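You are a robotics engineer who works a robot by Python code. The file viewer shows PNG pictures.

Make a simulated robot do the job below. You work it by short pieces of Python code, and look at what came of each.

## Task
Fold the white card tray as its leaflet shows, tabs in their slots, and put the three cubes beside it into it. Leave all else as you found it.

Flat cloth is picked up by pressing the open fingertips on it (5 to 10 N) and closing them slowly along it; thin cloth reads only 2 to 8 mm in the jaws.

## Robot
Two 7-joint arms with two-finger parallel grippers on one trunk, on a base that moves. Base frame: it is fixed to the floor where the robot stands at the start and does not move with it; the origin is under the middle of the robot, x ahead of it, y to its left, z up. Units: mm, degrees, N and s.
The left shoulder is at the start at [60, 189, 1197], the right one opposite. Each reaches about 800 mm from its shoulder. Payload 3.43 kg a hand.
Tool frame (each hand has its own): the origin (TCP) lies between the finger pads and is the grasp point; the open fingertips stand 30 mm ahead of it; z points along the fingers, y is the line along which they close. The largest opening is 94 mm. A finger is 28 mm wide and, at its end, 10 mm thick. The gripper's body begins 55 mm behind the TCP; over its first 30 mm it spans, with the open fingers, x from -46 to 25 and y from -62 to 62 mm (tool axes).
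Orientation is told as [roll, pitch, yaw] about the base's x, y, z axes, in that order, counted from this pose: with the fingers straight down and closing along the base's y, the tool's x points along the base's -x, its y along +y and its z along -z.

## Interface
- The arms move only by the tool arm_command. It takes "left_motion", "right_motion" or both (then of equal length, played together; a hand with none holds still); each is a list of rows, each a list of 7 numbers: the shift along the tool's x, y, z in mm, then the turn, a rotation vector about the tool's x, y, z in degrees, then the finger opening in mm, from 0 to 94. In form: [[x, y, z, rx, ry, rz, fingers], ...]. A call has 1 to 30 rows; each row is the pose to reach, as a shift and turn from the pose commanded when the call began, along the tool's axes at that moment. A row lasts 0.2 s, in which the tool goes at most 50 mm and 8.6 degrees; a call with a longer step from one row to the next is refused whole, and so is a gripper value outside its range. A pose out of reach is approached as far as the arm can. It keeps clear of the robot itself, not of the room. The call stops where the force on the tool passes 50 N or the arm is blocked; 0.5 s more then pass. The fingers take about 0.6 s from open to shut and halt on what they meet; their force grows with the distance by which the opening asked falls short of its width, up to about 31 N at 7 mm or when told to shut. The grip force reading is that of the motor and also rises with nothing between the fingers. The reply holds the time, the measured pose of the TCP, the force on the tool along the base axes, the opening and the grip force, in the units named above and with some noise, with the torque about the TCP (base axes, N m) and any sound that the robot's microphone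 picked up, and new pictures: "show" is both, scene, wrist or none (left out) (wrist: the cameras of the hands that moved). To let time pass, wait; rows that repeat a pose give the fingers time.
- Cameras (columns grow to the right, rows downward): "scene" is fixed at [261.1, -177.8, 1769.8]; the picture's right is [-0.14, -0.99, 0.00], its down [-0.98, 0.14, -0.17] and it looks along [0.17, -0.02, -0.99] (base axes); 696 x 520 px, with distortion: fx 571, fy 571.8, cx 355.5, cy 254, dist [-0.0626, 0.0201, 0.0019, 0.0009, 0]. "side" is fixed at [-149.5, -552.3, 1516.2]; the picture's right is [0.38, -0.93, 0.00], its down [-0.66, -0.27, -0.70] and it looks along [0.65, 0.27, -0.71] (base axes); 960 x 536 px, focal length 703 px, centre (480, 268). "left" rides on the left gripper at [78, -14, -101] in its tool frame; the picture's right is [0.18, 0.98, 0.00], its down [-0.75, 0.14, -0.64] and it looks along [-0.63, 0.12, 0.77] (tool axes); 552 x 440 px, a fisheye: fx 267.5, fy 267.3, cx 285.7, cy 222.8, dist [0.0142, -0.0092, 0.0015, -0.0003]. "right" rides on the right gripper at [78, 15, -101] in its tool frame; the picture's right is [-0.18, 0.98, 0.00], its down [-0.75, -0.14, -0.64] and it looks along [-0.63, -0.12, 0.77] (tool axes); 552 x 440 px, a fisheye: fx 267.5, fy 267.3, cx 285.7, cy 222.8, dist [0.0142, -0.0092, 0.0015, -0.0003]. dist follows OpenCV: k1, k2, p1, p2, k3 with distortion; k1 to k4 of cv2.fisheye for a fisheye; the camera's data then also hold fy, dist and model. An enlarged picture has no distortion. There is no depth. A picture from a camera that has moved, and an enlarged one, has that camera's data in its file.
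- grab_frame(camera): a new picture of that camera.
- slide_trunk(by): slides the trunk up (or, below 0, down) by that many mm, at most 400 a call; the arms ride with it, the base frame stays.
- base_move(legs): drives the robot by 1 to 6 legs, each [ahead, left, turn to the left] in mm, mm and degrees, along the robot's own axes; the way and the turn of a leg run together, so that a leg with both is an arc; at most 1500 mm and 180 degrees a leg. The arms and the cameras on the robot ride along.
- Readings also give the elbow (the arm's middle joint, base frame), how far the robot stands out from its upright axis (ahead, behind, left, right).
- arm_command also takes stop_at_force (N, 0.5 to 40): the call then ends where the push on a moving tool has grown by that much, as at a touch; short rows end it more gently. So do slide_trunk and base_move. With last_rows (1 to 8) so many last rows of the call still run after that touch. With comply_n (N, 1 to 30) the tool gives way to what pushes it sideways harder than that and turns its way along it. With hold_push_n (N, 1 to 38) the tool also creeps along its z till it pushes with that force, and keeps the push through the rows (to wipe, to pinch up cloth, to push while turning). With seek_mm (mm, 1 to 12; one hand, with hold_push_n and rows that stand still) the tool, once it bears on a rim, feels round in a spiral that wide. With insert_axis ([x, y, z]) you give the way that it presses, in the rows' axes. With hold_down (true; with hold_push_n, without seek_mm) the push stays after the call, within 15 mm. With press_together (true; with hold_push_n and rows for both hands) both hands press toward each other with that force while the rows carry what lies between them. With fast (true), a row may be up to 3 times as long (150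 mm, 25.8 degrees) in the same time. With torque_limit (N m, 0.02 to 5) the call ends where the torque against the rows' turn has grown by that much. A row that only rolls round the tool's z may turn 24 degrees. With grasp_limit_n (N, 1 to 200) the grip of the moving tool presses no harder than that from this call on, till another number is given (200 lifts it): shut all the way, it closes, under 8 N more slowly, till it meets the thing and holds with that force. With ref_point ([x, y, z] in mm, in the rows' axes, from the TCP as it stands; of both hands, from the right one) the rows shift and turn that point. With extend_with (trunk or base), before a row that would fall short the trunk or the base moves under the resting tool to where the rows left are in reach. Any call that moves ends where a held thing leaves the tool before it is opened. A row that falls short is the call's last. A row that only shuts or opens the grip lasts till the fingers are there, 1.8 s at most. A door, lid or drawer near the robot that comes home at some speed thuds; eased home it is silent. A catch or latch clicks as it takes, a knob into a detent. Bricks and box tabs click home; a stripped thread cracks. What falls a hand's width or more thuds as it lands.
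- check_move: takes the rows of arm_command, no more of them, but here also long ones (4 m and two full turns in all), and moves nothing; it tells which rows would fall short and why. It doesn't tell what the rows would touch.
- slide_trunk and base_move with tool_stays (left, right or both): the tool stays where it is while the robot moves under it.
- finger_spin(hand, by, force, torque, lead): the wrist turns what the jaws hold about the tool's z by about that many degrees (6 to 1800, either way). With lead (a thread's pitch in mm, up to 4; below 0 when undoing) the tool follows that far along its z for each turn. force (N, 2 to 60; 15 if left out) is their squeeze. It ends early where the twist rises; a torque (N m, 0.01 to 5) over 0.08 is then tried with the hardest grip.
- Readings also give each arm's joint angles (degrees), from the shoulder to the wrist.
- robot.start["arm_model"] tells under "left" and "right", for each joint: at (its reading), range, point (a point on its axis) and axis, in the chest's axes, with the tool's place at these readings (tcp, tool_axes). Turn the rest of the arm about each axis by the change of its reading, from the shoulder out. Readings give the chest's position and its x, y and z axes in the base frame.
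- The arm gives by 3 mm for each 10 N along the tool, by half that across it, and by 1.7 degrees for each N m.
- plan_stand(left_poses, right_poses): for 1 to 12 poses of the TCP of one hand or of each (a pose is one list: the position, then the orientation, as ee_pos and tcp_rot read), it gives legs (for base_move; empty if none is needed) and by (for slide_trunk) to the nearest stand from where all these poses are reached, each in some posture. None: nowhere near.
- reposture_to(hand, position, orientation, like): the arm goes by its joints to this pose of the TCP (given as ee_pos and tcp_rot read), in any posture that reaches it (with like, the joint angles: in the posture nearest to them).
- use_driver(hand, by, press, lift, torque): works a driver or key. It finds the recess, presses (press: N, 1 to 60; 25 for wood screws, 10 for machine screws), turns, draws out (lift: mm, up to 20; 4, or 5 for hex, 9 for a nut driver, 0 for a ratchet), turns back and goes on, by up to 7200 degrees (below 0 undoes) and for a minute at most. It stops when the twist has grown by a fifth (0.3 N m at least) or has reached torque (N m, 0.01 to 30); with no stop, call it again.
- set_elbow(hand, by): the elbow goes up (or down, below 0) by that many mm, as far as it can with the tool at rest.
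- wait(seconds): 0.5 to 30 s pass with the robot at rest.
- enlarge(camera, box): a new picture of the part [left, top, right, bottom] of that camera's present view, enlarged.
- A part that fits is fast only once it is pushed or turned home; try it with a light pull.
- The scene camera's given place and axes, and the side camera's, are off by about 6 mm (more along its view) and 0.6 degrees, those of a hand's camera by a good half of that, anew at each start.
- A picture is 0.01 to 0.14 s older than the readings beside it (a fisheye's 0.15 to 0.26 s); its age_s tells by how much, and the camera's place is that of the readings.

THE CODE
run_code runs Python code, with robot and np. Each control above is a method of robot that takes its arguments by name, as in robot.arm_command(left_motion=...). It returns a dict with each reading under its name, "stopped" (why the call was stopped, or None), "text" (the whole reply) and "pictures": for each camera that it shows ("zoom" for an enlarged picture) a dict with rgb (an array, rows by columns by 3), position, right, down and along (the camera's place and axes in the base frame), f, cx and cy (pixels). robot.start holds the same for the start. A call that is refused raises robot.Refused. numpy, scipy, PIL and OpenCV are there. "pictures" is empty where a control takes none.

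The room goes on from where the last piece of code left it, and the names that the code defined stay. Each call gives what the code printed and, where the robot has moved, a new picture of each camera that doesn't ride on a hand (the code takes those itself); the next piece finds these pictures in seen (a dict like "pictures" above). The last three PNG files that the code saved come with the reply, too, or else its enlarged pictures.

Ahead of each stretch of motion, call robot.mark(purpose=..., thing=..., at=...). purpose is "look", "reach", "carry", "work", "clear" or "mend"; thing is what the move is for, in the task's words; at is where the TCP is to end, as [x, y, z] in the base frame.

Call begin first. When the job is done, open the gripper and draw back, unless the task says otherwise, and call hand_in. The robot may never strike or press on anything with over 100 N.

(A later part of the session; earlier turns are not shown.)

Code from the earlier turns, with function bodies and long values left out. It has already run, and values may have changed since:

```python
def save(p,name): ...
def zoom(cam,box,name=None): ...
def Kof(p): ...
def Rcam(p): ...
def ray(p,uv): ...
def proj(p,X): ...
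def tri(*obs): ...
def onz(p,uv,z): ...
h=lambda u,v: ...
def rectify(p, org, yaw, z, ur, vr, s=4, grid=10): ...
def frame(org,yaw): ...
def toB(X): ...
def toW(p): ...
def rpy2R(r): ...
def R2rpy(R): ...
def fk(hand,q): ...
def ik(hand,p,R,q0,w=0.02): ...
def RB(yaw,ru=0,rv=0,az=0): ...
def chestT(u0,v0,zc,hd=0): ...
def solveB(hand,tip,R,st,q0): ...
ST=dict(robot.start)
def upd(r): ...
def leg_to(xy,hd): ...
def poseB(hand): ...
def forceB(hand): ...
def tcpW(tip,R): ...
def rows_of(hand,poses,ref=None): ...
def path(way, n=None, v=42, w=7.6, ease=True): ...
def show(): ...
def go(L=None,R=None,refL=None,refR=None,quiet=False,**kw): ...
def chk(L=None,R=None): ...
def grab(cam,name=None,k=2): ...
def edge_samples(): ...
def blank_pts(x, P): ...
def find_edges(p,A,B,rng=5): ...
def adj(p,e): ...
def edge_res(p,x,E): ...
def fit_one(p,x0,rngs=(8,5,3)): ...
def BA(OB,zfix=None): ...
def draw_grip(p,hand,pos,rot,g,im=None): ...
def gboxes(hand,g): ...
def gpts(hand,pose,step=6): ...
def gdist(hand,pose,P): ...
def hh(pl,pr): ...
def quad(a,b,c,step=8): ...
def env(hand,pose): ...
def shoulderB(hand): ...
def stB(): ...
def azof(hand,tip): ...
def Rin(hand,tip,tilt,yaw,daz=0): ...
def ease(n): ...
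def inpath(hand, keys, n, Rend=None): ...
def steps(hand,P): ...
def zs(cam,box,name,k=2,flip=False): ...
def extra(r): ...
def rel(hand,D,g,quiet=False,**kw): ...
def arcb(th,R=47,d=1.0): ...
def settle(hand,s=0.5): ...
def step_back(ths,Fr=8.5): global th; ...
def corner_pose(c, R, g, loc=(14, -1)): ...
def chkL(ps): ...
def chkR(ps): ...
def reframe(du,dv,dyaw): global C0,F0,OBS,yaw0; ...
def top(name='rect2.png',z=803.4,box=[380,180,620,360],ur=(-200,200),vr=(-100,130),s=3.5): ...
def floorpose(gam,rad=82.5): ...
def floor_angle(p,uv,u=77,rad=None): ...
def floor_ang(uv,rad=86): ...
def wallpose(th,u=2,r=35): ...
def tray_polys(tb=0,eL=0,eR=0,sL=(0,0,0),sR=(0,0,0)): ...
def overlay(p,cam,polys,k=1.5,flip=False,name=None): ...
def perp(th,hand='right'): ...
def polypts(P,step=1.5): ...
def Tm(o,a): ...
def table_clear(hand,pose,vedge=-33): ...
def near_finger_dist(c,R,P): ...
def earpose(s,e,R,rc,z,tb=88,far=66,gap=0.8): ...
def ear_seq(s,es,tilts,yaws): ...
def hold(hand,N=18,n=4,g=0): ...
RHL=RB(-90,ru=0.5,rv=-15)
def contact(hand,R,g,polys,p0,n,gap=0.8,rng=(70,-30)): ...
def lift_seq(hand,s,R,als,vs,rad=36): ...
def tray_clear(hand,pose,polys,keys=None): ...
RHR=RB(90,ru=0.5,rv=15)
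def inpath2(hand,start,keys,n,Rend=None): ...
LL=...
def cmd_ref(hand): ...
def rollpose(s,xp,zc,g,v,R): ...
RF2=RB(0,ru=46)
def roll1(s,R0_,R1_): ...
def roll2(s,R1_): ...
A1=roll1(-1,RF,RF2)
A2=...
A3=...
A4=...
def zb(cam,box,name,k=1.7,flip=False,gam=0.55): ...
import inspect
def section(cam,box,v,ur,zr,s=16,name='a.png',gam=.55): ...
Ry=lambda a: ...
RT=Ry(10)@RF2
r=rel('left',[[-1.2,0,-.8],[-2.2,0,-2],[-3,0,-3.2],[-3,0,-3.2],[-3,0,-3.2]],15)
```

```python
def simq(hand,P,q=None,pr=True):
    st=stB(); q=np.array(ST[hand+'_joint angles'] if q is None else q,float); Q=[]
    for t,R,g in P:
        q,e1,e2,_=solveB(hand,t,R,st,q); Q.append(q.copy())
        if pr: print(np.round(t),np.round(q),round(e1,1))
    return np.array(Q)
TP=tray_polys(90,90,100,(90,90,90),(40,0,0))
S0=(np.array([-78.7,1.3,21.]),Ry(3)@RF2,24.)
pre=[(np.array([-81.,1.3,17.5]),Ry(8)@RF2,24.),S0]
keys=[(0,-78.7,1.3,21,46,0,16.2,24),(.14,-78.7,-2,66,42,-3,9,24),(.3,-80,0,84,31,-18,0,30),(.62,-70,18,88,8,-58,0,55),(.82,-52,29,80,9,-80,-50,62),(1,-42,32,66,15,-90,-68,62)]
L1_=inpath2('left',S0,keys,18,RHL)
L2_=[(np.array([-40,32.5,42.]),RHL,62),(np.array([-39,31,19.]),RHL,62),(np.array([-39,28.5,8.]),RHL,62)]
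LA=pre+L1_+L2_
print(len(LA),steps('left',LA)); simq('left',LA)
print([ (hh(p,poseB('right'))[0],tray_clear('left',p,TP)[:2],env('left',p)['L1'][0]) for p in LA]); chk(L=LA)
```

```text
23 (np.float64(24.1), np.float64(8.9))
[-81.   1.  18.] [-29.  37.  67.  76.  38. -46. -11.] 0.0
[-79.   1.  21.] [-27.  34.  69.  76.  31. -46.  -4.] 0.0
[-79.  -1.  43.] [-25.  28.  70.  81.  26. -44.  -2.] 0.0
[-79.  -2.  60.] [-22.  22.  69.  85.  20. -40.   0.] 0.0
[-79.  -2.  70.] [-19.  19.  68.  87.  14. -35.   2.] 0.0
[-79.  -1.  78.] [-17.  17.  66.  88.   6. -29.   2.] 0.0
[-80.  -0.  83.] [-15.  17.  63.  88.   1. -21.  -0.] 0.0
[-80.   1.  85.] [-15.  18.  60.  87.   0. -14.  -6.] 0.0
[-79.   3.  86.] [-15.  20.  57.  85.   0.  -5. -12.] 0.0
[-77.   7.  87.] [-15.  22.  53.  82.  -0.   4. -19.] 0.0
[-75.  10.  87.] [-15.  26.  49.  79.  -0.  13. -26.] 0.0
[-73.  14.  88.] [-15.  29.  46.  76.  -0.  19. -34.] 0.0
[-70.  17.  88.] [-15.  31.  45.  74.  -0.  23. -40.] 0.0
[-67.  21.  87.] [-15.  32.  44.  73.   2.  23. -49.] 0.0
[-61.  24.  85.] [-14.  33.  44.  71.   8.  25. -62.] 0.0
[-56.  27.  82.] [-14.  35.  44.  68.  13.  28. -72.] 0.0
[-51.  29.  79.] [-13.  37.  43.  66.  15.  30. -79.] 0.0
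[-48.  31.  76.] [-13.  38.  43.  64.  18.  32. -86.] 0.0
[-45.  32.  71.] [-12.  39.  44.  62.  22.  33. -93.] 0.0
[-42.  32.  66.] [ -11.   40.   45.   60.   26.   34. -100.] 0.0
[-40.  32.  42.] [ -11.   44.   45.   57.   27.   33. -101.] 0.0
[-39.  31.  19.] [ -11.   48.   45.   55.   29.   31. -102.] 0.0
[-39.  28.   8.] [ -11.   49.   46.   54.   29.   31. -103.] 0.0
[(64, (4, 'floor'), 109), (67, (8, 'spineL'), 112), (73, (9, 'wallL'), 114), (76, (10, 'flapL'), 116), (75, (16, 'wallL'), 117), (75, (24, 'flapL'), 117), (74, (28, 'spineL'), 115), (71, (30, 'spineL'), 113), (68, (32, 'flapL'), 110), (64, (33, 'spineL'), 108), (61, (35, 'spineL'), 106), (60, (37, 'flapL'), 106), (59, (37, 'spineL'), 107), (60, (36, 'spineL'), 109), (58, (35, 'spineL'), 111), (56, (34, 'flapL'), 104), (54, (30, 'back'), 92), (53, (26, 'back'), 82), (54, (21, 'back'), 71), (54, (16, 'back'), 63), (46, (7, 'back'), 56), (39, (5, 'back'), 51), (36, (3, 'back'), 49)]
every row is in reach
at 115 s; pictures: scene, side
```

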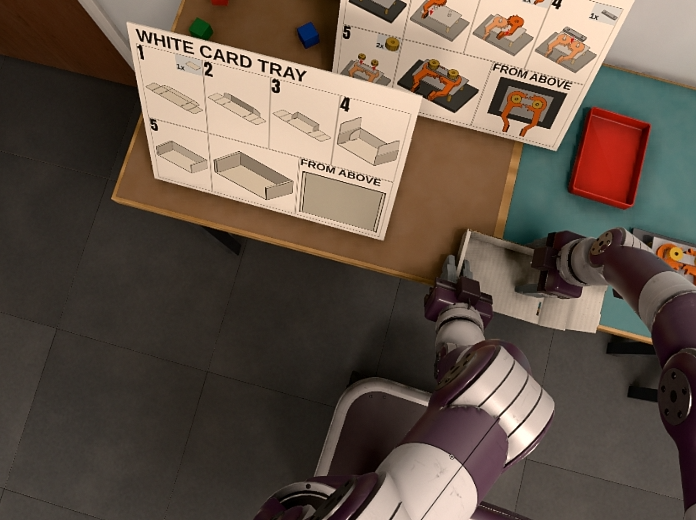

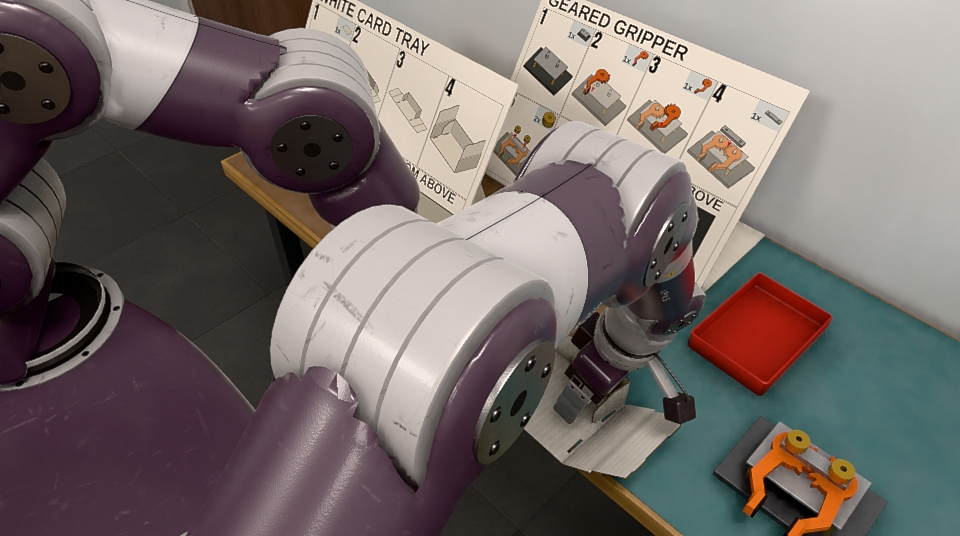

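```python
robot.mark(purpose='clear',thing='left inner flap of the white card tray',at=tcpW(S0[0],S0[1]))
r=go(L=pre,refL=(np.array([-86.6,1.6,13.2]),RT,15))
p1=zb('left',[190,50,390,240],'a.png',k=1.7,flip=True)
pS=section('left',[230,85,375,250],-54,(-95,-55),(-6,58),name='b.png')
```

```text
left tip [-79.03, 1.63, 22.94] z [-0.036, 0.718, -0.695] y [-0.999, 0.0, 0.052] g 24.2 gf 0.0 F [-0.5 -0.  -0.3] q [-26.6, 33.3, 69.6, 76.9, 30.8, -45.9, -4.3] elb [ -89.5 -199.2  453.6]
right tip [38.74, 28.93, 4.31] z [-0.257, -0.016, -0.966] y [0.038, -0.999, 0.007] g 64.0 gf 0.0 F [-0.2  0.4 21.3] q [-11.8, 53.8, 37.8, 57.8, 28.7, 32.0, -106.4] elb [ 129.5 -134.3  447.2]
at 115 s; pictures: scene, side, a.png, b.png
```

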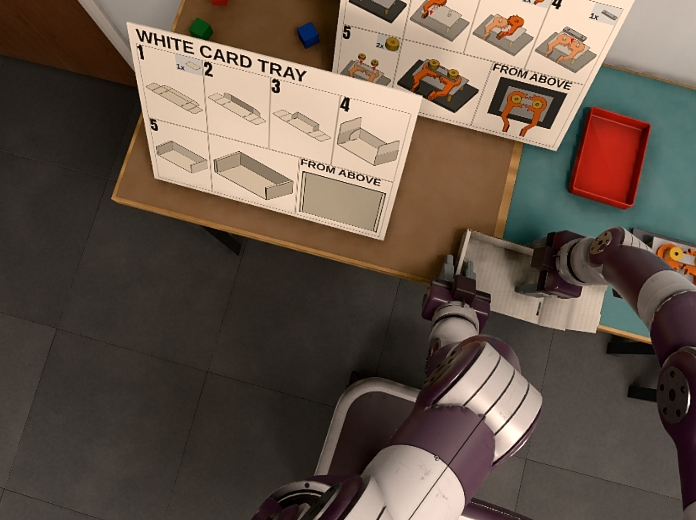

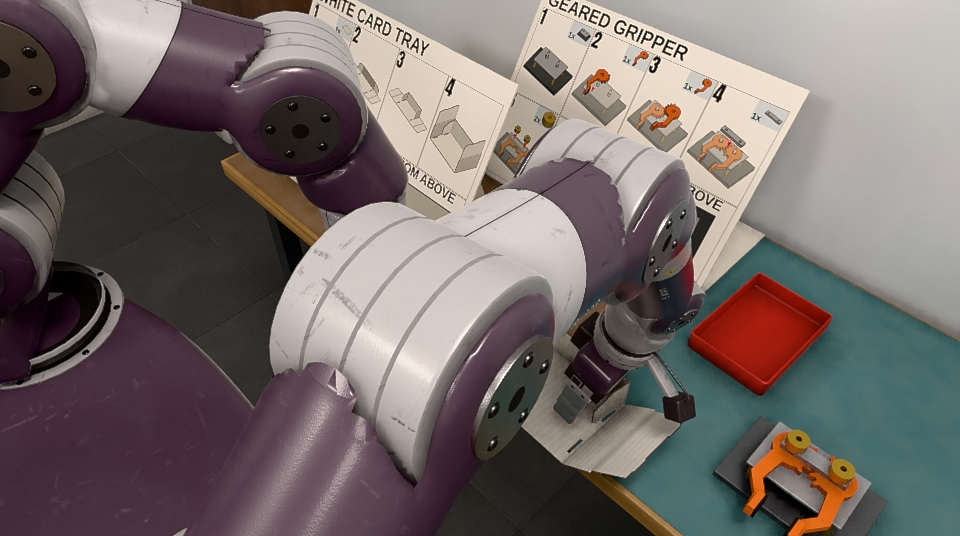

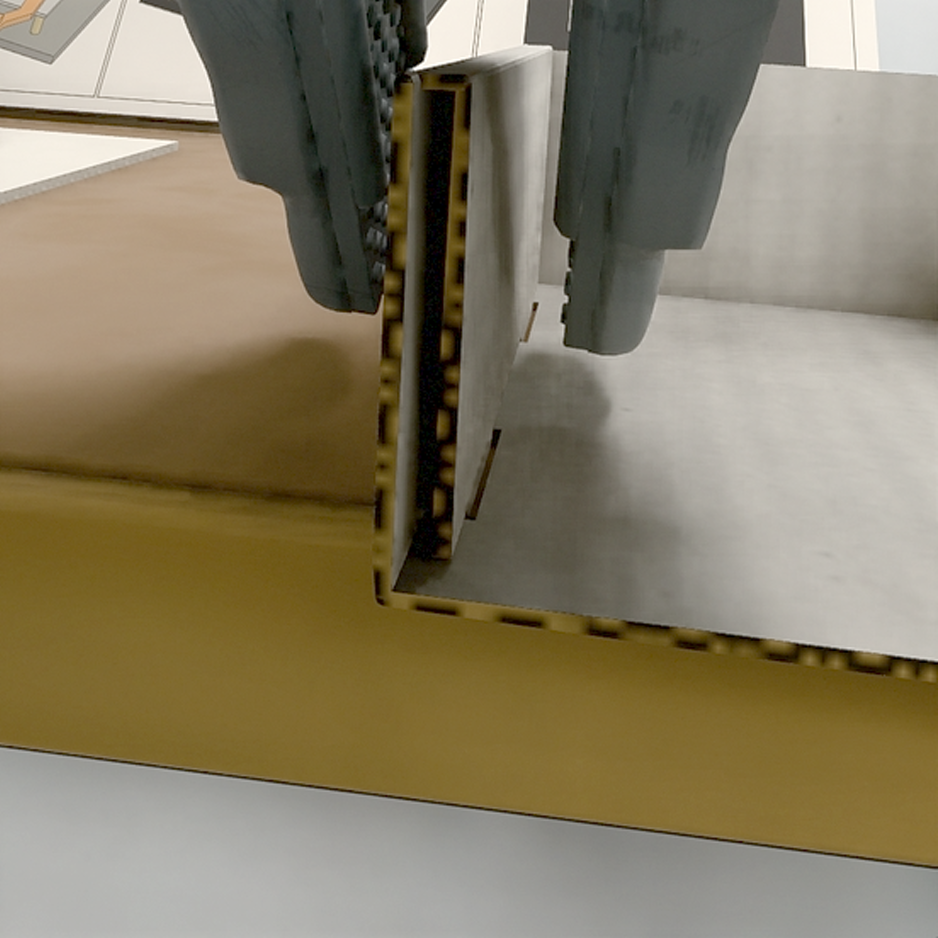

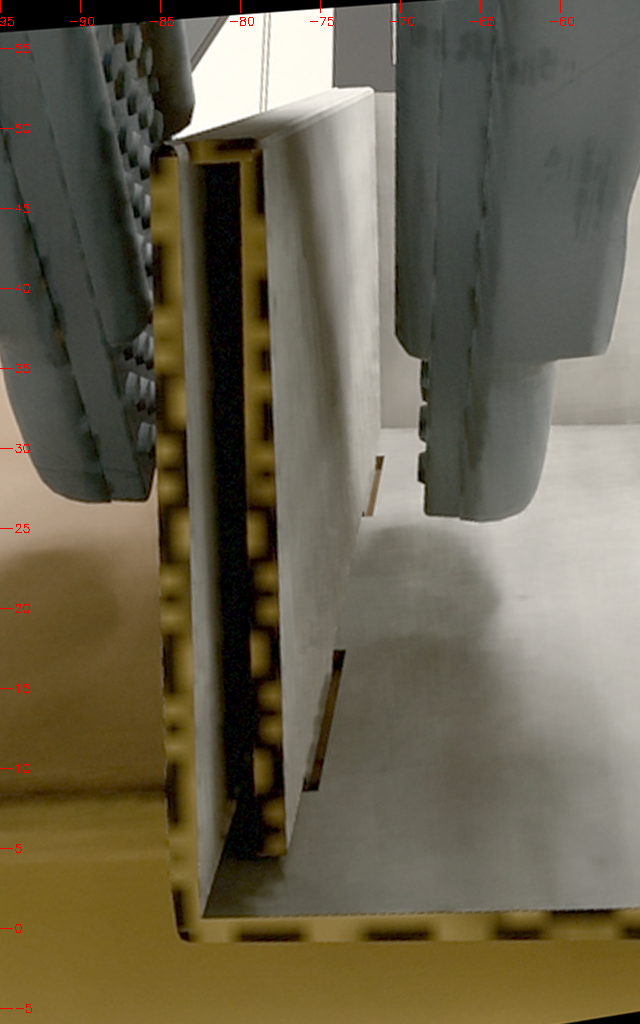

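```python
robot.mark(purpose='reach',thing='floor and back wall of the white card tray (to hold it)',at=tcpW(L2_[-1][0],RHL))
keys[0]=(0,-79,1.6,23,46,0,16.2,24)
L1_=inpath2('left',poseB('left'),keys,19,RHL)
LA=L1_+L2_; print(steps('left',LA))
r=go(L=LA)
if r['stopped'] is None and np.linalg.norm(forceB('left'))<8:
    robot.mark(purpose='work',thing='white card tray (hold its floor down)',at=tcpW(np.array([-39,28.5,4.5]),RHL))
    hold('left',22,g=62)
Zc=top('a.png'); grab('left','b.png')
```

```text
(np.float64(24.1), np.float64(8.4))
left tip [-39.57, 28.48, 7.83] z [0.259, 0.014, -0.966] y [-0.004, 1.0, 0.013] g 62.2 gf 0.2 F [-0.   1.7  1.4] q [-11.4, 51.0, 39.9, 60.4, 31.8, 28.1, -105.4] elb [-133.5 -131.2  457.5]
right tip [38.79, 28.82, 4.31] z [-0.257, -0.017, -0.966] y [0.04, -0.999, 0.007] g 64.0 gf 0.0 F [ 0.2 -0.6 21.1] q [-11.8, 53.7, 37.9, 57.9, 28.8, 32.0, -106.5] elb [ 128.3 -133.8  451.5]
121.2 None []
left tip [-39.68, 27.9, 3.8] z [0.255, 0.002, -0.967] y [-0.002, 1.0, 0.002] g 62.0 gf 0.1 F [ 1.   1.4 20.1] q [-11.3, 52.6, 38.8, 59.5, 30.7, 29.3, -104.2] elb [-133.9 -130.6  451.3]
right tip [38.77, 28.74, 4.41] z [-0.257, -0.012, -0.966] y [0.041, -0.999, 0.002] g 63.6 gf 0.1 F [-1.1  1.8 22.4] q [-11.8, 54.0, 37.8, 57.6, 28.8, 32.0, -106.6] elb [ 129.5 -134.3  445.6]
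at 121 s; pictures: scene, side, a.png, b.png
```

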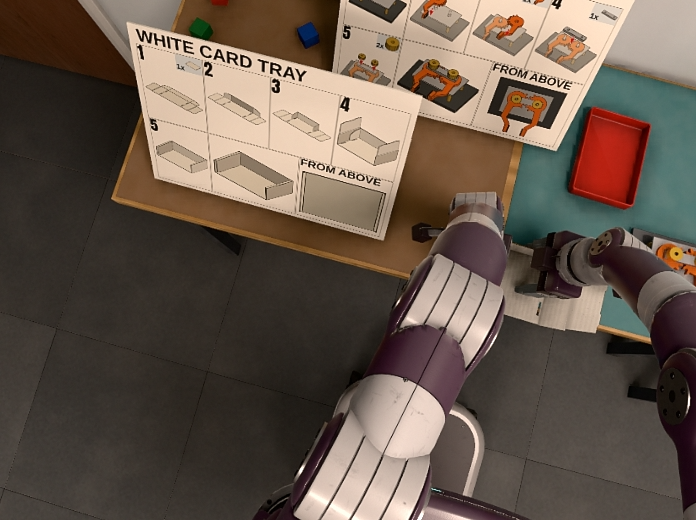

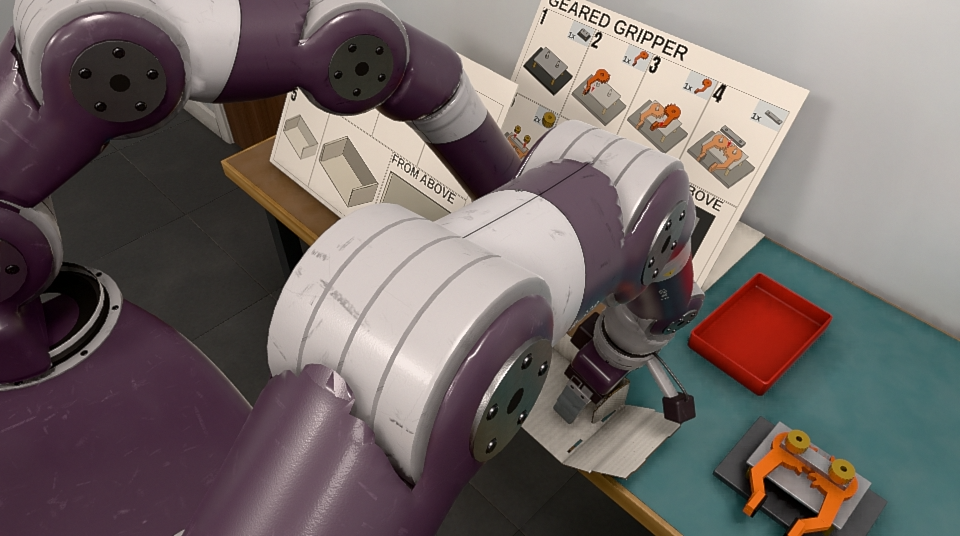

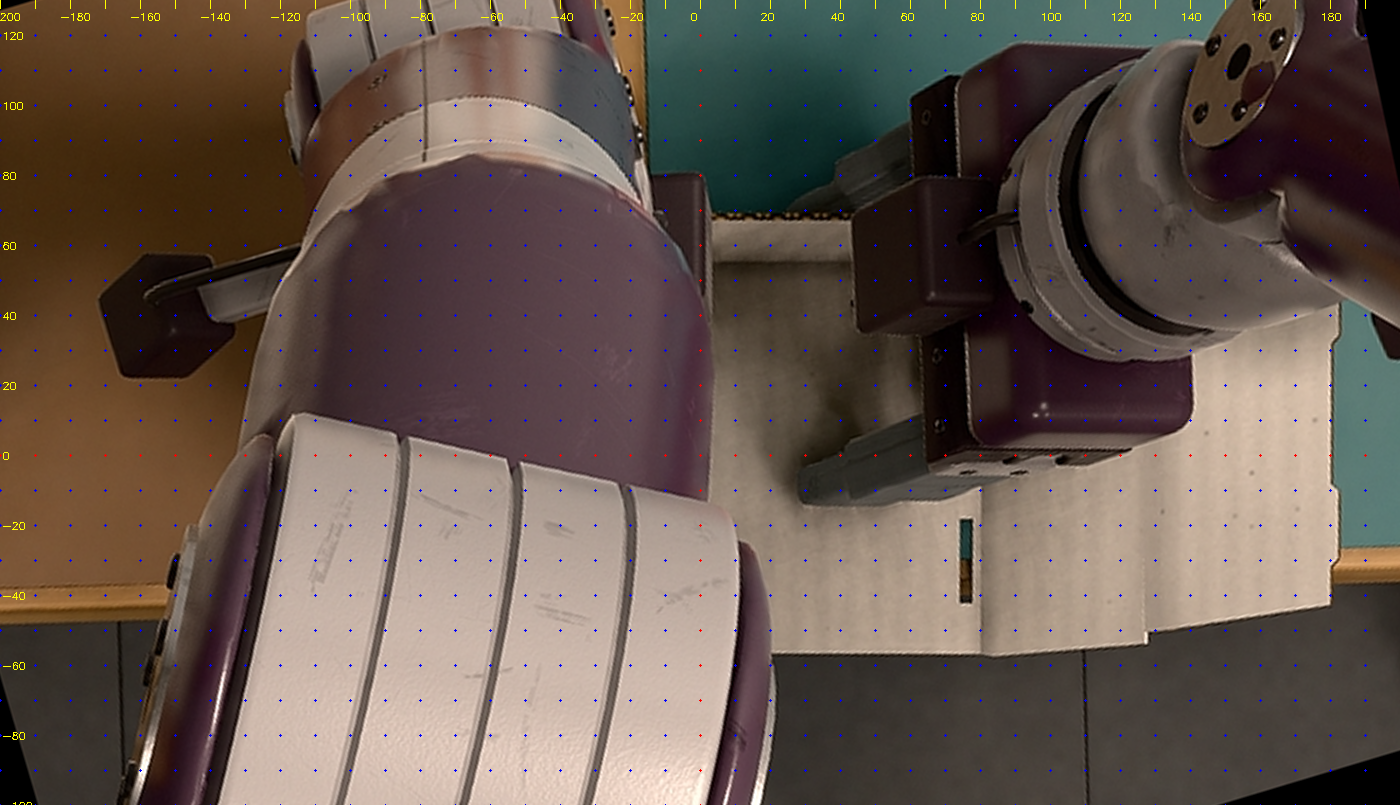

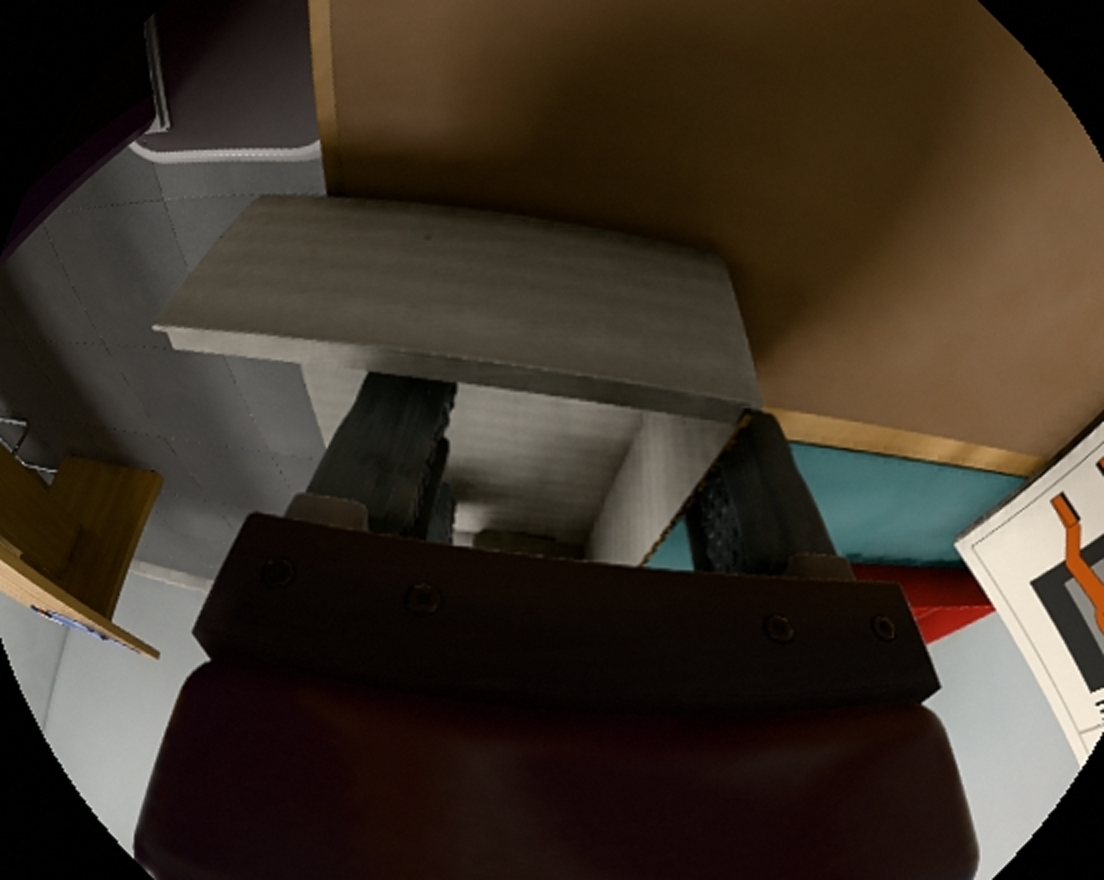

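```python
TP=tray_polys(90,90,100,(90,90,90),(38,0,0))
Zs=zoom('side',[500,330,700,500]); overlay(Zs,'side',TP,k=1.4,name='a.png')
overlay(Zc,'scene',TP,k=1.5,name='b.png')
print(azof('right',[39,30,20]),azof('right',[130,-60,20]))
R0_=[(np.array([39,31,14.]),RHR,63),(np.array([40,32.5,40.]),RHR,63),(np.array([42,32,66.]),RHR,62)]
RF=RB(0,ru=50)
keys=[(0,42,32,66,15,90,71,62),(.17,52,20,80,9,80,50,50),(.38,72,-15,86,8,58,0,25),(.66,105,-72,72,29,20,0,0),(.84,128,-78,35,42,6,-2,0),(1,132,-52,8,50,0,-9,0)]
R1_=inpath2('right',R0_[-1],keys,20,RF)
R2_=[(np.array(p,float),RF,0) for p in[(124,-45,7),(115,-45,11),(107,-45,15),(101,-45,18.5),(97.5,-45,20)]]
RA=R0_+R1_+R2_
print(len(RA),steps('right',RA)); simq('right',RA)
print([ (hh(poseB('left'),p)[0],tray_clear('right',p,TP),table_clear('right',p,-42)) for p in RA]); chk(R=RA)
print([np.round(p[0],1).tolist() for p in A1],[np.round(p[0],1).tolist() for p in A2],[np.round(p[0],1).tolist() for p in A3],[np.round(p[0],1).tolist() for p in A4],[np.round(p[0],1).tolist() for p in LL])
```

```text
17.475070483806736 7.935505888512981
28 (np.float64(26.1), np.float64(8.8))
[39. 31. 14.] [ -11.   52.   38.   59.   30.   31. -105.] 0.0
[40. 32. 40.] [ -11.   48.   38.   61.   28.   33. -104.] 0.0
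[42. 32. 66.] [ -11.   44.   38.   64.   27.   34. -103.] 0.0
[44. 30. 71.] [-12.  42.  37.  66.  23.  32. -96.] 0.0
[47. 26. 76.] [-13.  41.  37.  69.  20.  30. -90.] 0.0
[51. 22. 79.] [-14.  39.  38.  71.  17.  28. -84.] 0.0
[54. 17. 81.] [-14.  37.  38.  74.  15.  26. -78.] 0.0
[59.  9. 83.] [-15.  34.  39.  77.  12.  22. -70.] 0.0
[64.  0. 85.] [-16.  32.  40.  81.   6.  19. -59.] 0.0
[69. -9. 86.] [-16.  31.  41.  83.   2.  18. -48.] 0.0
[ 74. -19.  86.] [-16.  29.  42.  85.   0.  16. -41.] 0.0
[ 80. -30.  85.] [-16.  26.  45.  89.   1.  10. -35.] 0.0
[ 85. -43.  83.] [-15.  22.  48.  94.   4.   2. -31.] 0.0
[ 91. -55.  80.] [-15.  19.  52.  98.  -1.  -8. -19.] 0.0
[ 98. -65.  77.] [-14.  17.  57. 101.  -0. -19. -13.] 0.0
[104. -71.  73.] [-14.  16.  61. 103.  -0. -28.  -8.] 0.0
[111. -74.  67.] [-13.  16.  64. 103.   0. -35.  -5.] 0.0
[118. -76.  56.] [-12.  18.  68. 101.   1. -43.  -2.] 0.0
[125. -78.  44.] [-11.  21.  72.  98.   1. -51.   0.] 0.0
[128. -78.  33.] [-11.  25.  75.  95.   2. -57.   3.] 0.0
[130. -73.  24.] [-12.  28.  77.  91.   4. -61.   4.] 0.0
[132. -64.  16.] [-14.  32.  77.  86.   8. -63.   5.] 0.0
[132. -52.   8.] [-16.  36.  77.  82.  12. -64.   4.] 0.0
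[124. -45.   7.] [-18.  37.  76.  81.  14. -63.   4.] 0.0
[115. -45.  11.] [-20.  36.  75.  82.  16. -62.   5.] 0.0
[107. -45.  15.] [-22.  35.  75.  83.  18. -61.   5.] 0.0
[101. -45.  18.] [-24.  34.  74.  83.  19. -61.   5.] 0.0
[ 98. -45.  20.] [-25.  34.  74.  83.  20. -61.   5.] 0.0
[(38, (6, 'back', 'fing'), 10), (46, (8, 'back', 'tip'), 36), (54, (16, 'back', 'tip'), 62), (53, (20, 'back', 'tip'), 67), (52, (26, 'back', 'tip'), 72), (53, (30, 'back', 'tip'), 76), (55, (34, 'back', 'tip'), 78), (57, (38, 'earR', 'tip'), 79), (61, (42, 'earR', 'tip'), 81), (65, (46, 'earR', 'tip'), 82), (72, (50, 'earR', 'tip'), 83), (82, (53, 'flapR', 'tip'), 83), (97, (48, 'flapR', 'tip'), 83), (111, (43, 'flapR', 'tip'), 86), (122, (41, 'flapR', 'tip'), 99), (132, (39, 'flapR', 'tip'), 99), (141, (34, 'flapR', 'tip'), 99), (149, (24, 'flapR', 'tip'), 99), (155, (15, 'flapR', 'tip'), 99), (158, (14, 'flapR', 'tip'), 99), (157, (9, 'wallR', 'tip'), 99), (151, (3, 'wallR', 'tip'), 99), (143, (3, 'wallR', 'tip'), 99), (133, (0, 'wallR', 'tip'), 12), (125, (0, 'wallR', 'tip'), 16), (118, (0, 'wallR', 'tip'), 20), (114, (0, 'wallR', 'tip'), 24), (111, (0, 'wallR', 'tip'), 25)]
every row is in reach
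[[-97.5, -42.0, 40.7], [-100.5, -34.0, 65.4], [-101.5, -22.0, 86.1], [-97.5, -10.0, 90.1], [-91.5, -2.0, 87.1], [-81.0, 4.0, 77.6]] [[-74.0, 0.0, 68.1], [-69.5, 0.0, 60.1], [-67.5, 0.0, 51.1], [-66.5, 0.0, 43.1]] [[-67.5, 0.0, 37.1], [-69.2, 0.0, 30.1], [-71.2, 0.0, 24.6], [-73.2, 0.0, 21.6]] [[-75.4, 0.0, 21.3], [-77.3, 0.0, 21.3], [-79.0, 0.0, 21.3], [-79.0, 0.0, 21.3]] [[-121.0, -51.0, -27.0], [-124.0, -51.0, -13.0], [-122.0, -51.0, -1.0], [-116.0, -51.0, 8.0], [-108.0, -50.0, 14.0], [-101.0, -48.0, 18.0], [-97.5, -46.0, 20.0]]
at 121 s; pictures: scene, side, a.png, b.png
```

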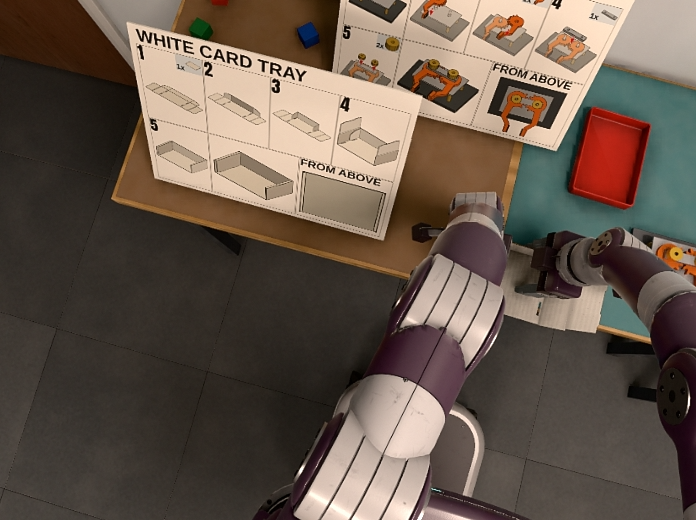

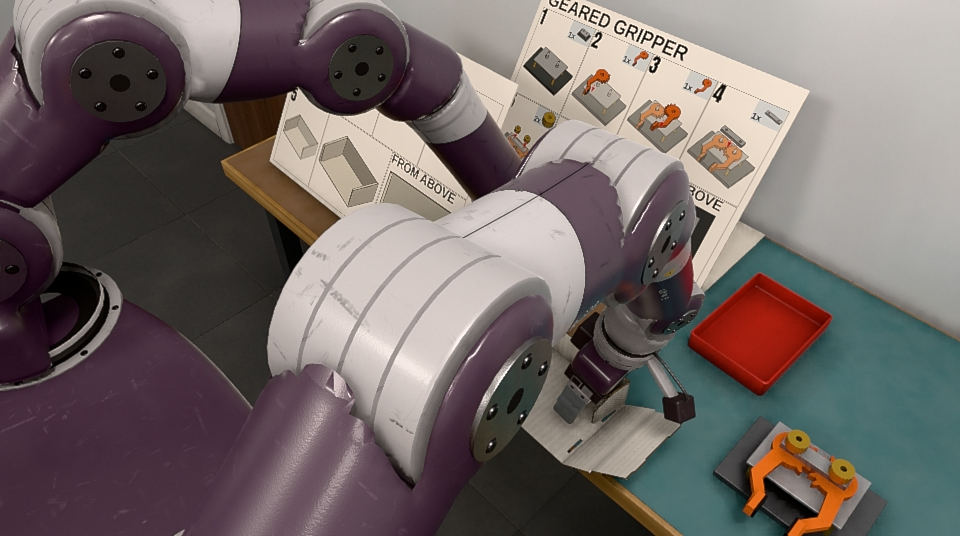

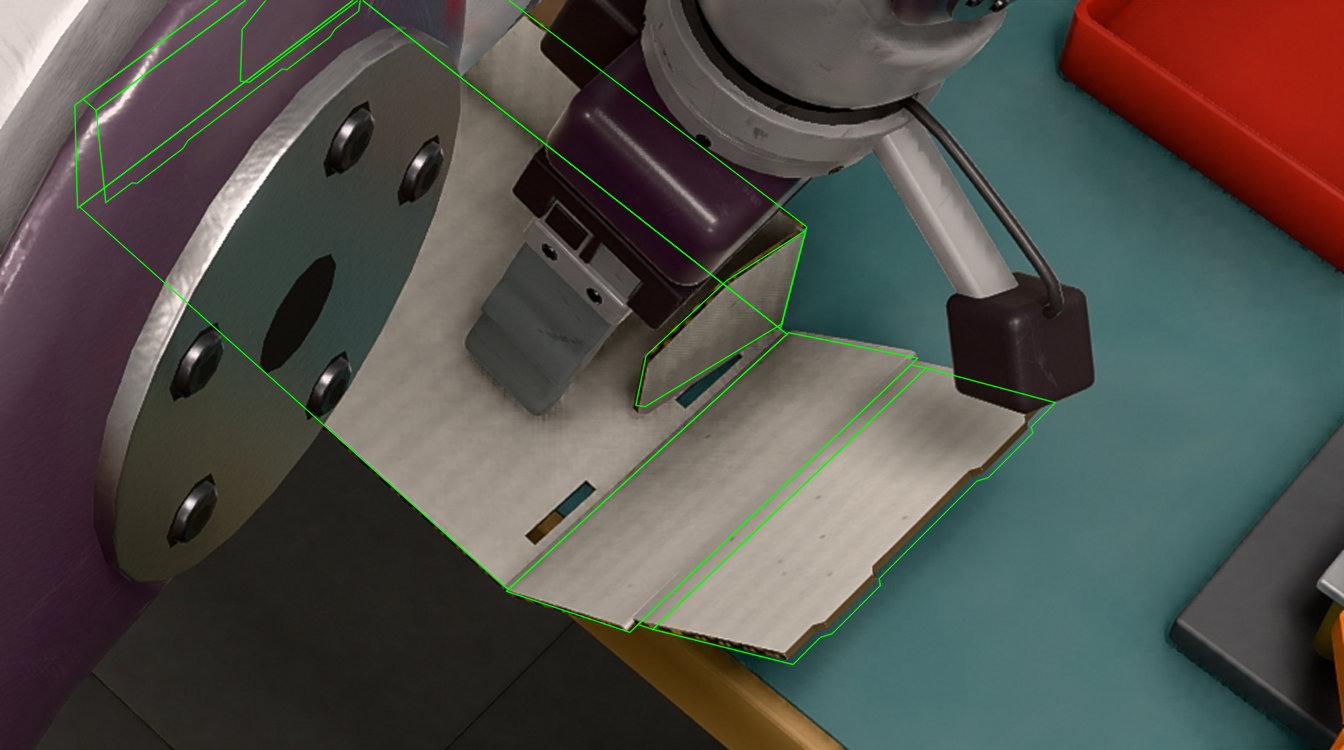

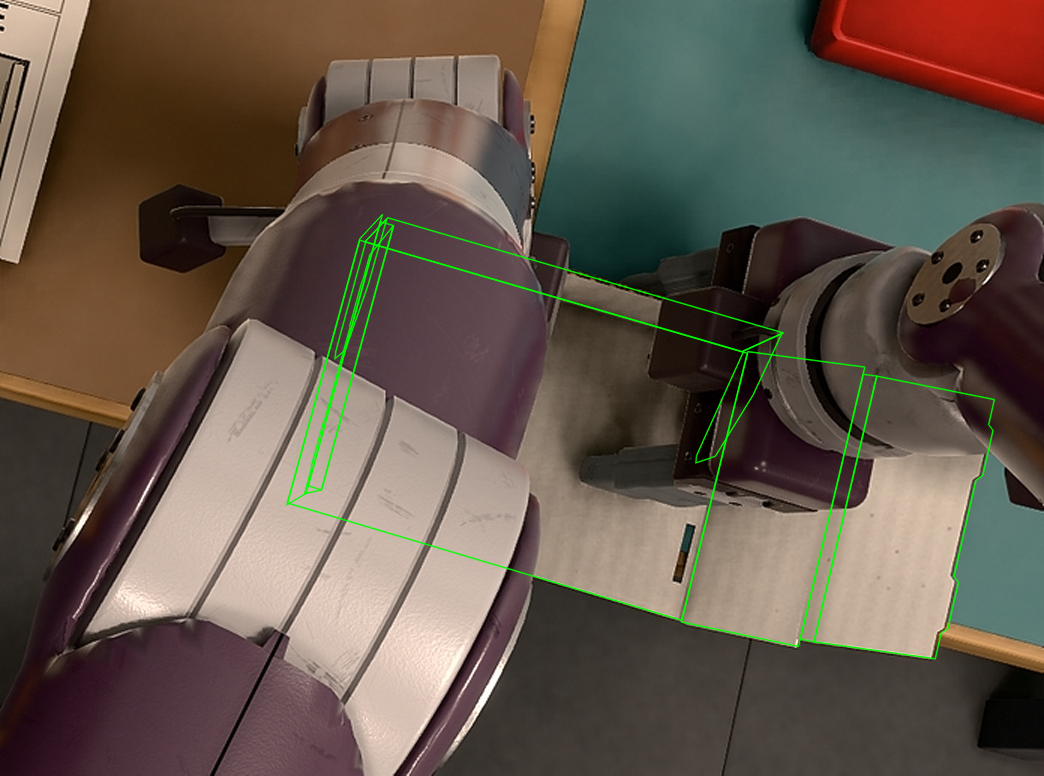

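```python
keys=[(0,42,32,66,15,90,71,62),(.17,52,20,80,9,80,50,50),(.38,72,-15,86,8,58,0,25),(.66,108,-74,70,29,20,0,0),(.84,132,-80,30,42,6,-2,0),(1,135,-53,2,50,0,-8,0)]
R1_=inpath2('right',R0_[-1],keys,21,RF)
R2_=[(np.array(p,float),RF,0) for p in[(125,-51,3),(116,-51,8),(108,-50,14),(101,-48,18),(97.5,-46,20)]]
RA=R0_+R1_
print(steps('right',RA),[tray_clear('right',p,TP)[0] for p in RA[-7:]],[table_clear('right',p,-42) for p in (RA+R2_)[-8:]])
robot.mark(purpose='reach',thing='right side wall of the white card tray',at=tcpW(RA[-1][0],RF))
r=go(R=RA,refR=cmd_ref('right'))
if r['stopped'] is None and np.linalg.norm(forceB('right'))<4 and np.linalg.norm(poseB('right')[0]-RA[-1][0])<5:
    robot.mark(purpose='work',thing='right side wall of the white card tray (fold up)',at=tcpW(R2_[-1][0],RF))
    r=go(R=R2_)
TP=tray_polys(90,90,100,(90,90,90),(85,0,0))
Zs=zoom('side',[500,330,700,500]); overlay(Zs,'side',TP,k=1.4,name='a.png')
pr=grab('right'); overlay(pr,'right',TP,k=2,flip=True,name='b.png')
Zc=top('c.png')
```

```text
(np.float64(26.1), np.float64(8.4)) [29, 19, 15, 15, 10, 9, 6] [99, 99, 99, 99, 99, 25, 29, 25]
left tip [-39.62, 27.99, 3.61] z [0.257, -0.002, -0.966] y [-0.004, 1.0, -0.003] g 62.3 gf 1.1 F [-0.  -0.1 21.9] q [-11.3, 52.5, 40.5, 57.5, 30.1, 29.9, -103.4] elb [-133.6 -132.2  449.8]
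right tip [134.97, -55.9, 2.46] z [-0.006, 0.773, -0.635] y [-1.0, -0.004, 0.004] g 0.0 gf 24.3 F [0.7 0.1 0.2] q [-15.5, 42.0, 72.0, 84.7, 11.4, -68.9, 5.0] elb [ 121.9 -184.6  417.1]
left tip [-39.58, 27.96, 3.61] z [0.257, -0.0, -0.966] y [-0.005, 1.0, -0.002] g 62.2 gf 0.0 F [-0.6 -0.5 22.1] q [-11.3, 52.5, 40.5, 57.4, 30.1, 29.9, -103.5] elb [-135.7 -133.6  451.5]
right tip [96.37, -45.51, 17.32] z [0.002, 0.766, -0.643] y [-1.0, -0.002, -0.006] g 0.0 gf 24.6 F [ 0.8 -1.2 -0.5] q [-25.7, 38.5, 68.8, 86.9, 21.2, -63.0, 6.1] elb [  78.4 -198.3  439.6]
at 128 s; pictures: scene, side, a.png, b.png, c.png
```

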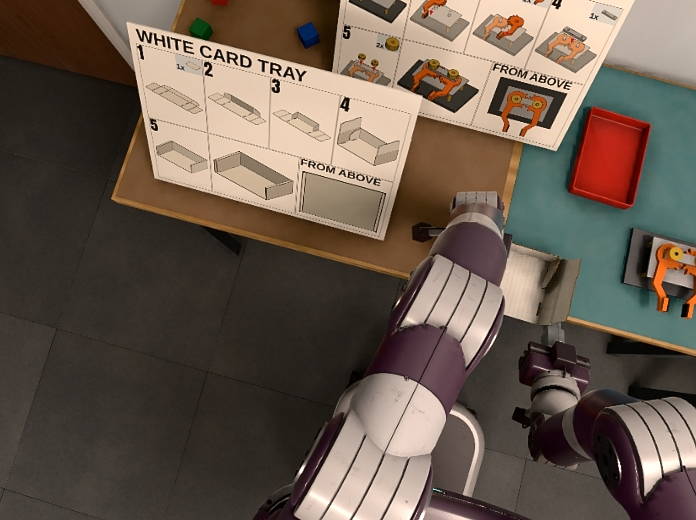

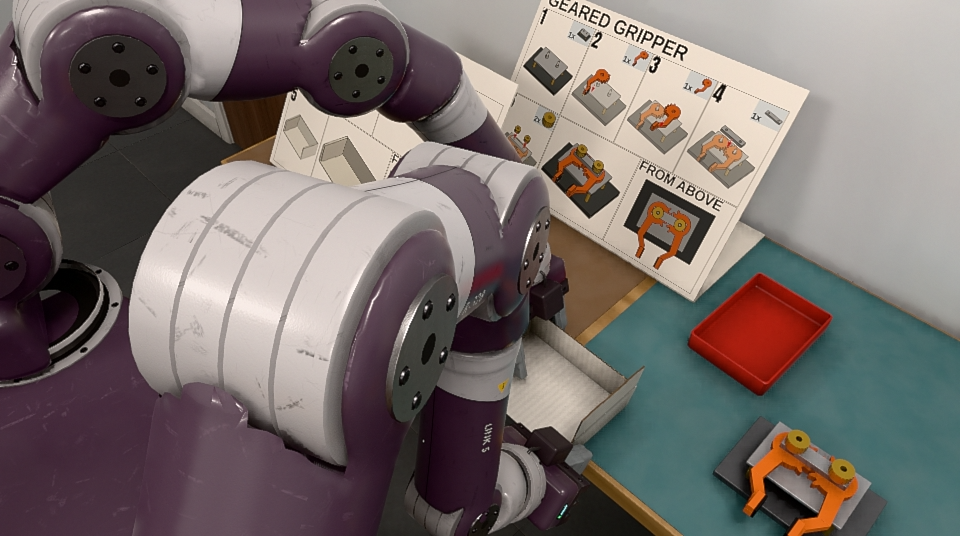

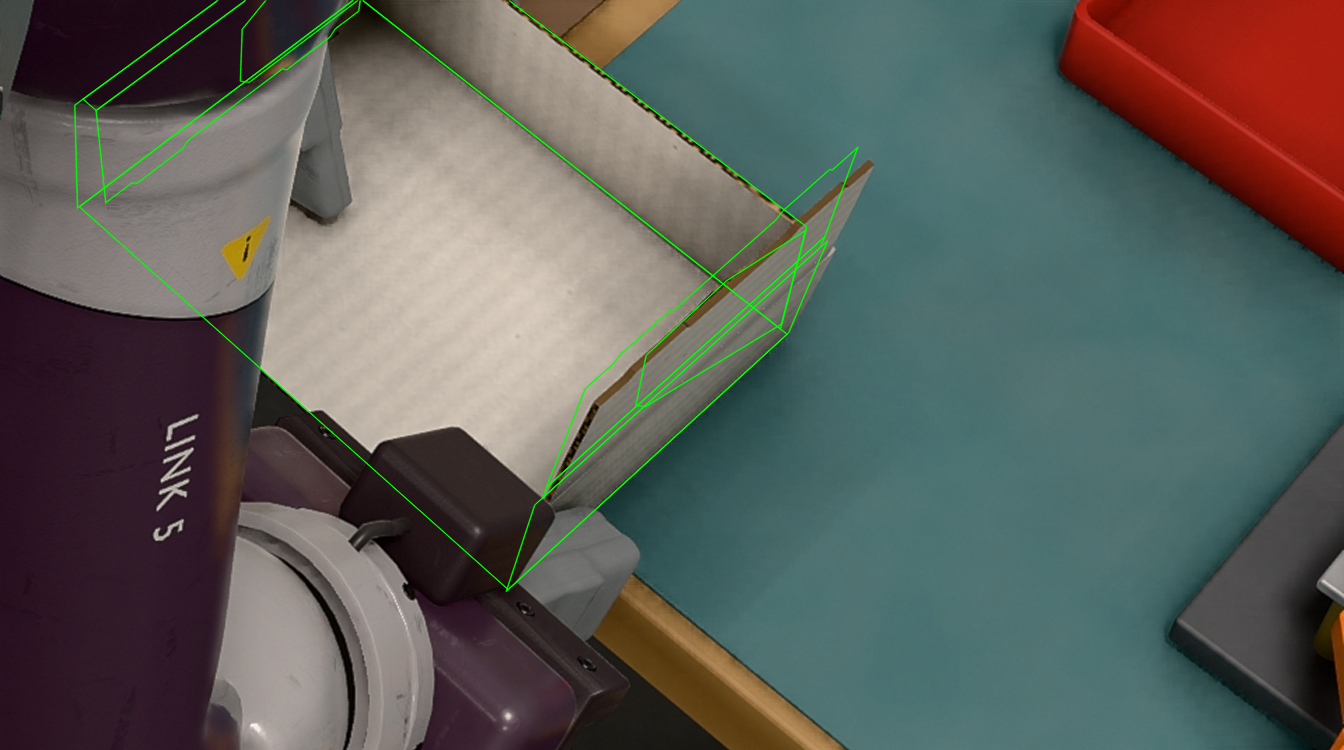

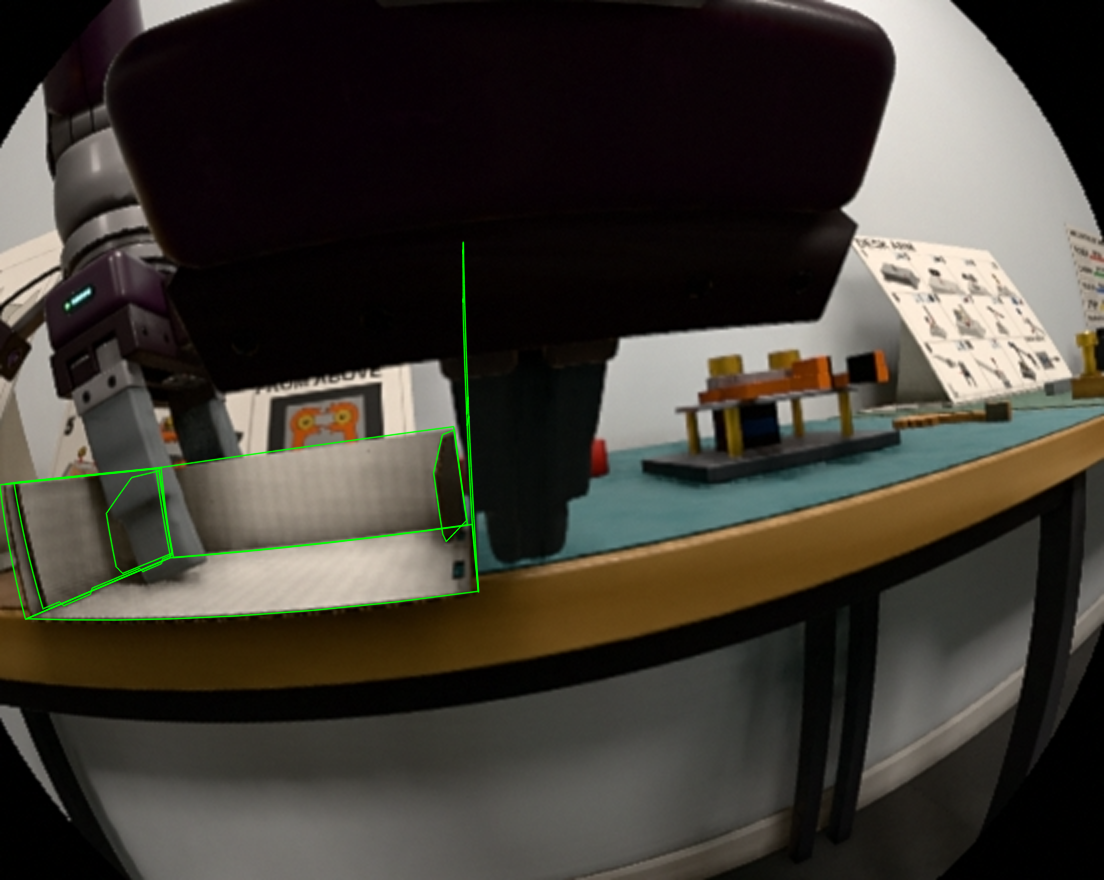

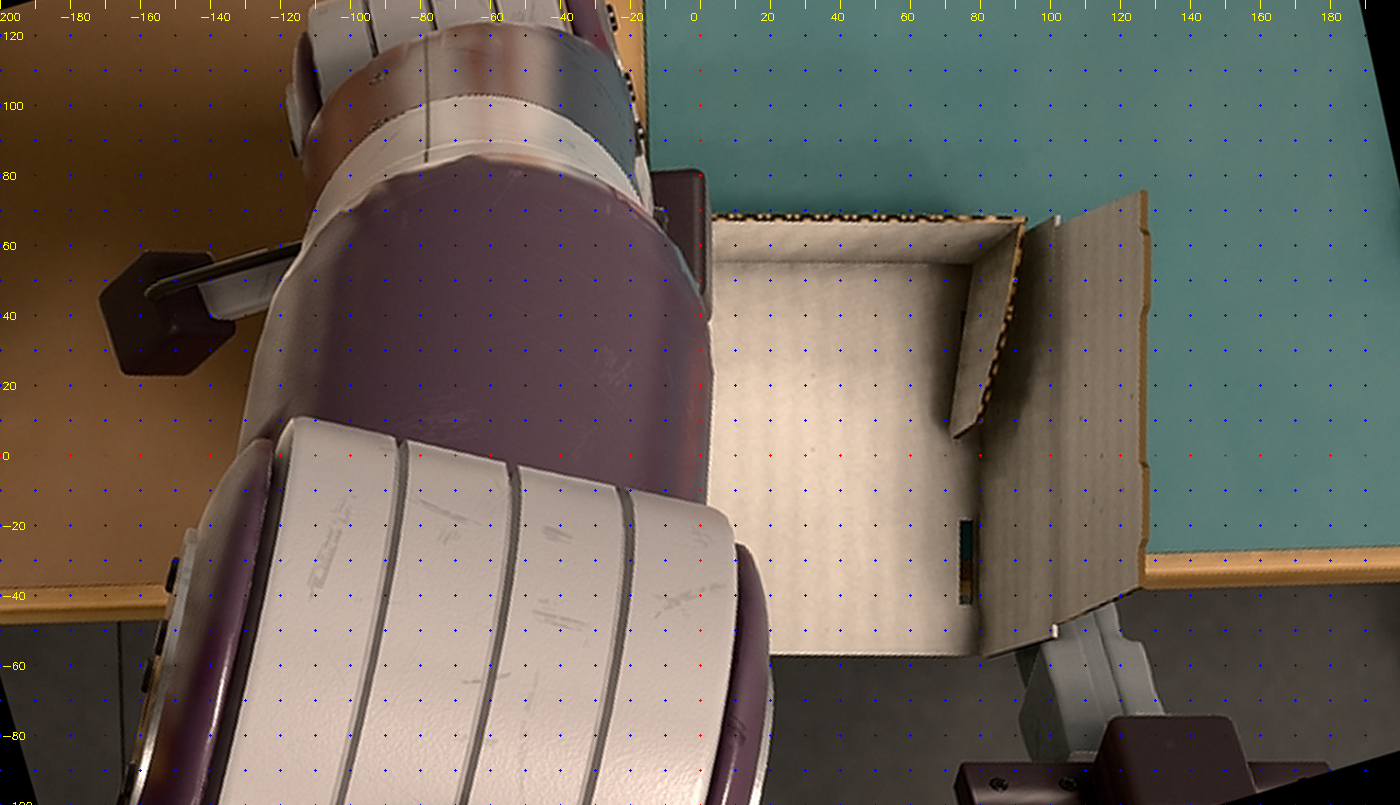

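```python
B1=roll1(1,RF,RF2); B1[-1]=rollpose(1,20.5,67.5,40,0,RF2)
B2=[rollpose(1,xp,zc,g,0,RF2) for xp,zc,g in[(27.5,58,40),(32,50,40),(34,41,40),(33.5,33,37)]]
print([np.round(p[0],1).tolist() for p in B1+B2],steps('right',B1+B2),[hh(poseB('left'),p) for p in B1+B2])
robot.mark(purpose='work',thing='right inner flap of the white card tray (roll over the ear)',at=tcpW(np.array([81,0,17.]),RF2))
r=go(R=B1)
Zs=zs('side',[500,330,700,500],'a.png',k=1.2)
pr=zb('right',[170,30,400,260],'b.png',k=1.7,flip=True)
Zc=top('c.png')
```

```text
[[97.5, -42.0, 40.7], [100.5, -34.0, 65.4], [101.5, -22.0, 86.1], [97.5, -10.0, 90.1], [91.5, -2.0, 87.1], [81.0, 0.0, 77.6], [74.0, 0.0, 68.1], [69.5, 0.0, 60.1], [67.5, 0.0, 51.1], [66.5, 0.0, 43.1]] (np.float64(27.1), np.float64(2.0)) [(111, 'body', 'body'), (113, 'body', 'body'), (104, 'bump', 'tip'), (91, 'bump', 'fing'), (78, 'bump', 'fing'), (67, 'bump', 'fing'), (60, 'bump', 'fing'), (58, 'bump', 'fing'), (59, 'bump', 'fing'), (62, 'bump', 'fing')]
left tip [-39.36, 27.74, 5.11] z [0.257, 0.0, -0.966] y [-0.007, 1.0, -0.002] g 61.8 gf 0.1 F [ 0.1  0.  21.8] q [-11.3, 52.5, 40.5, 57.4, 30.2, 29.8, -103.5] elb [-135.7 -133.6  451.5]
right tip [82.95, 0.74, 76.9] z [0.005, 0.721, -0.693] y [-1.0, 0.01, 0.002] g 39.3 gf 0.1 F [ 1.3 -1.3  0.8] q [-23.3, 27.4, 59.2, 94.2, 22.1, -46.7, 0.6] elb [  95.4 -199.2  511.2]
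at 129 s; pictures: scene, side, a.png, b.png, c.png
```

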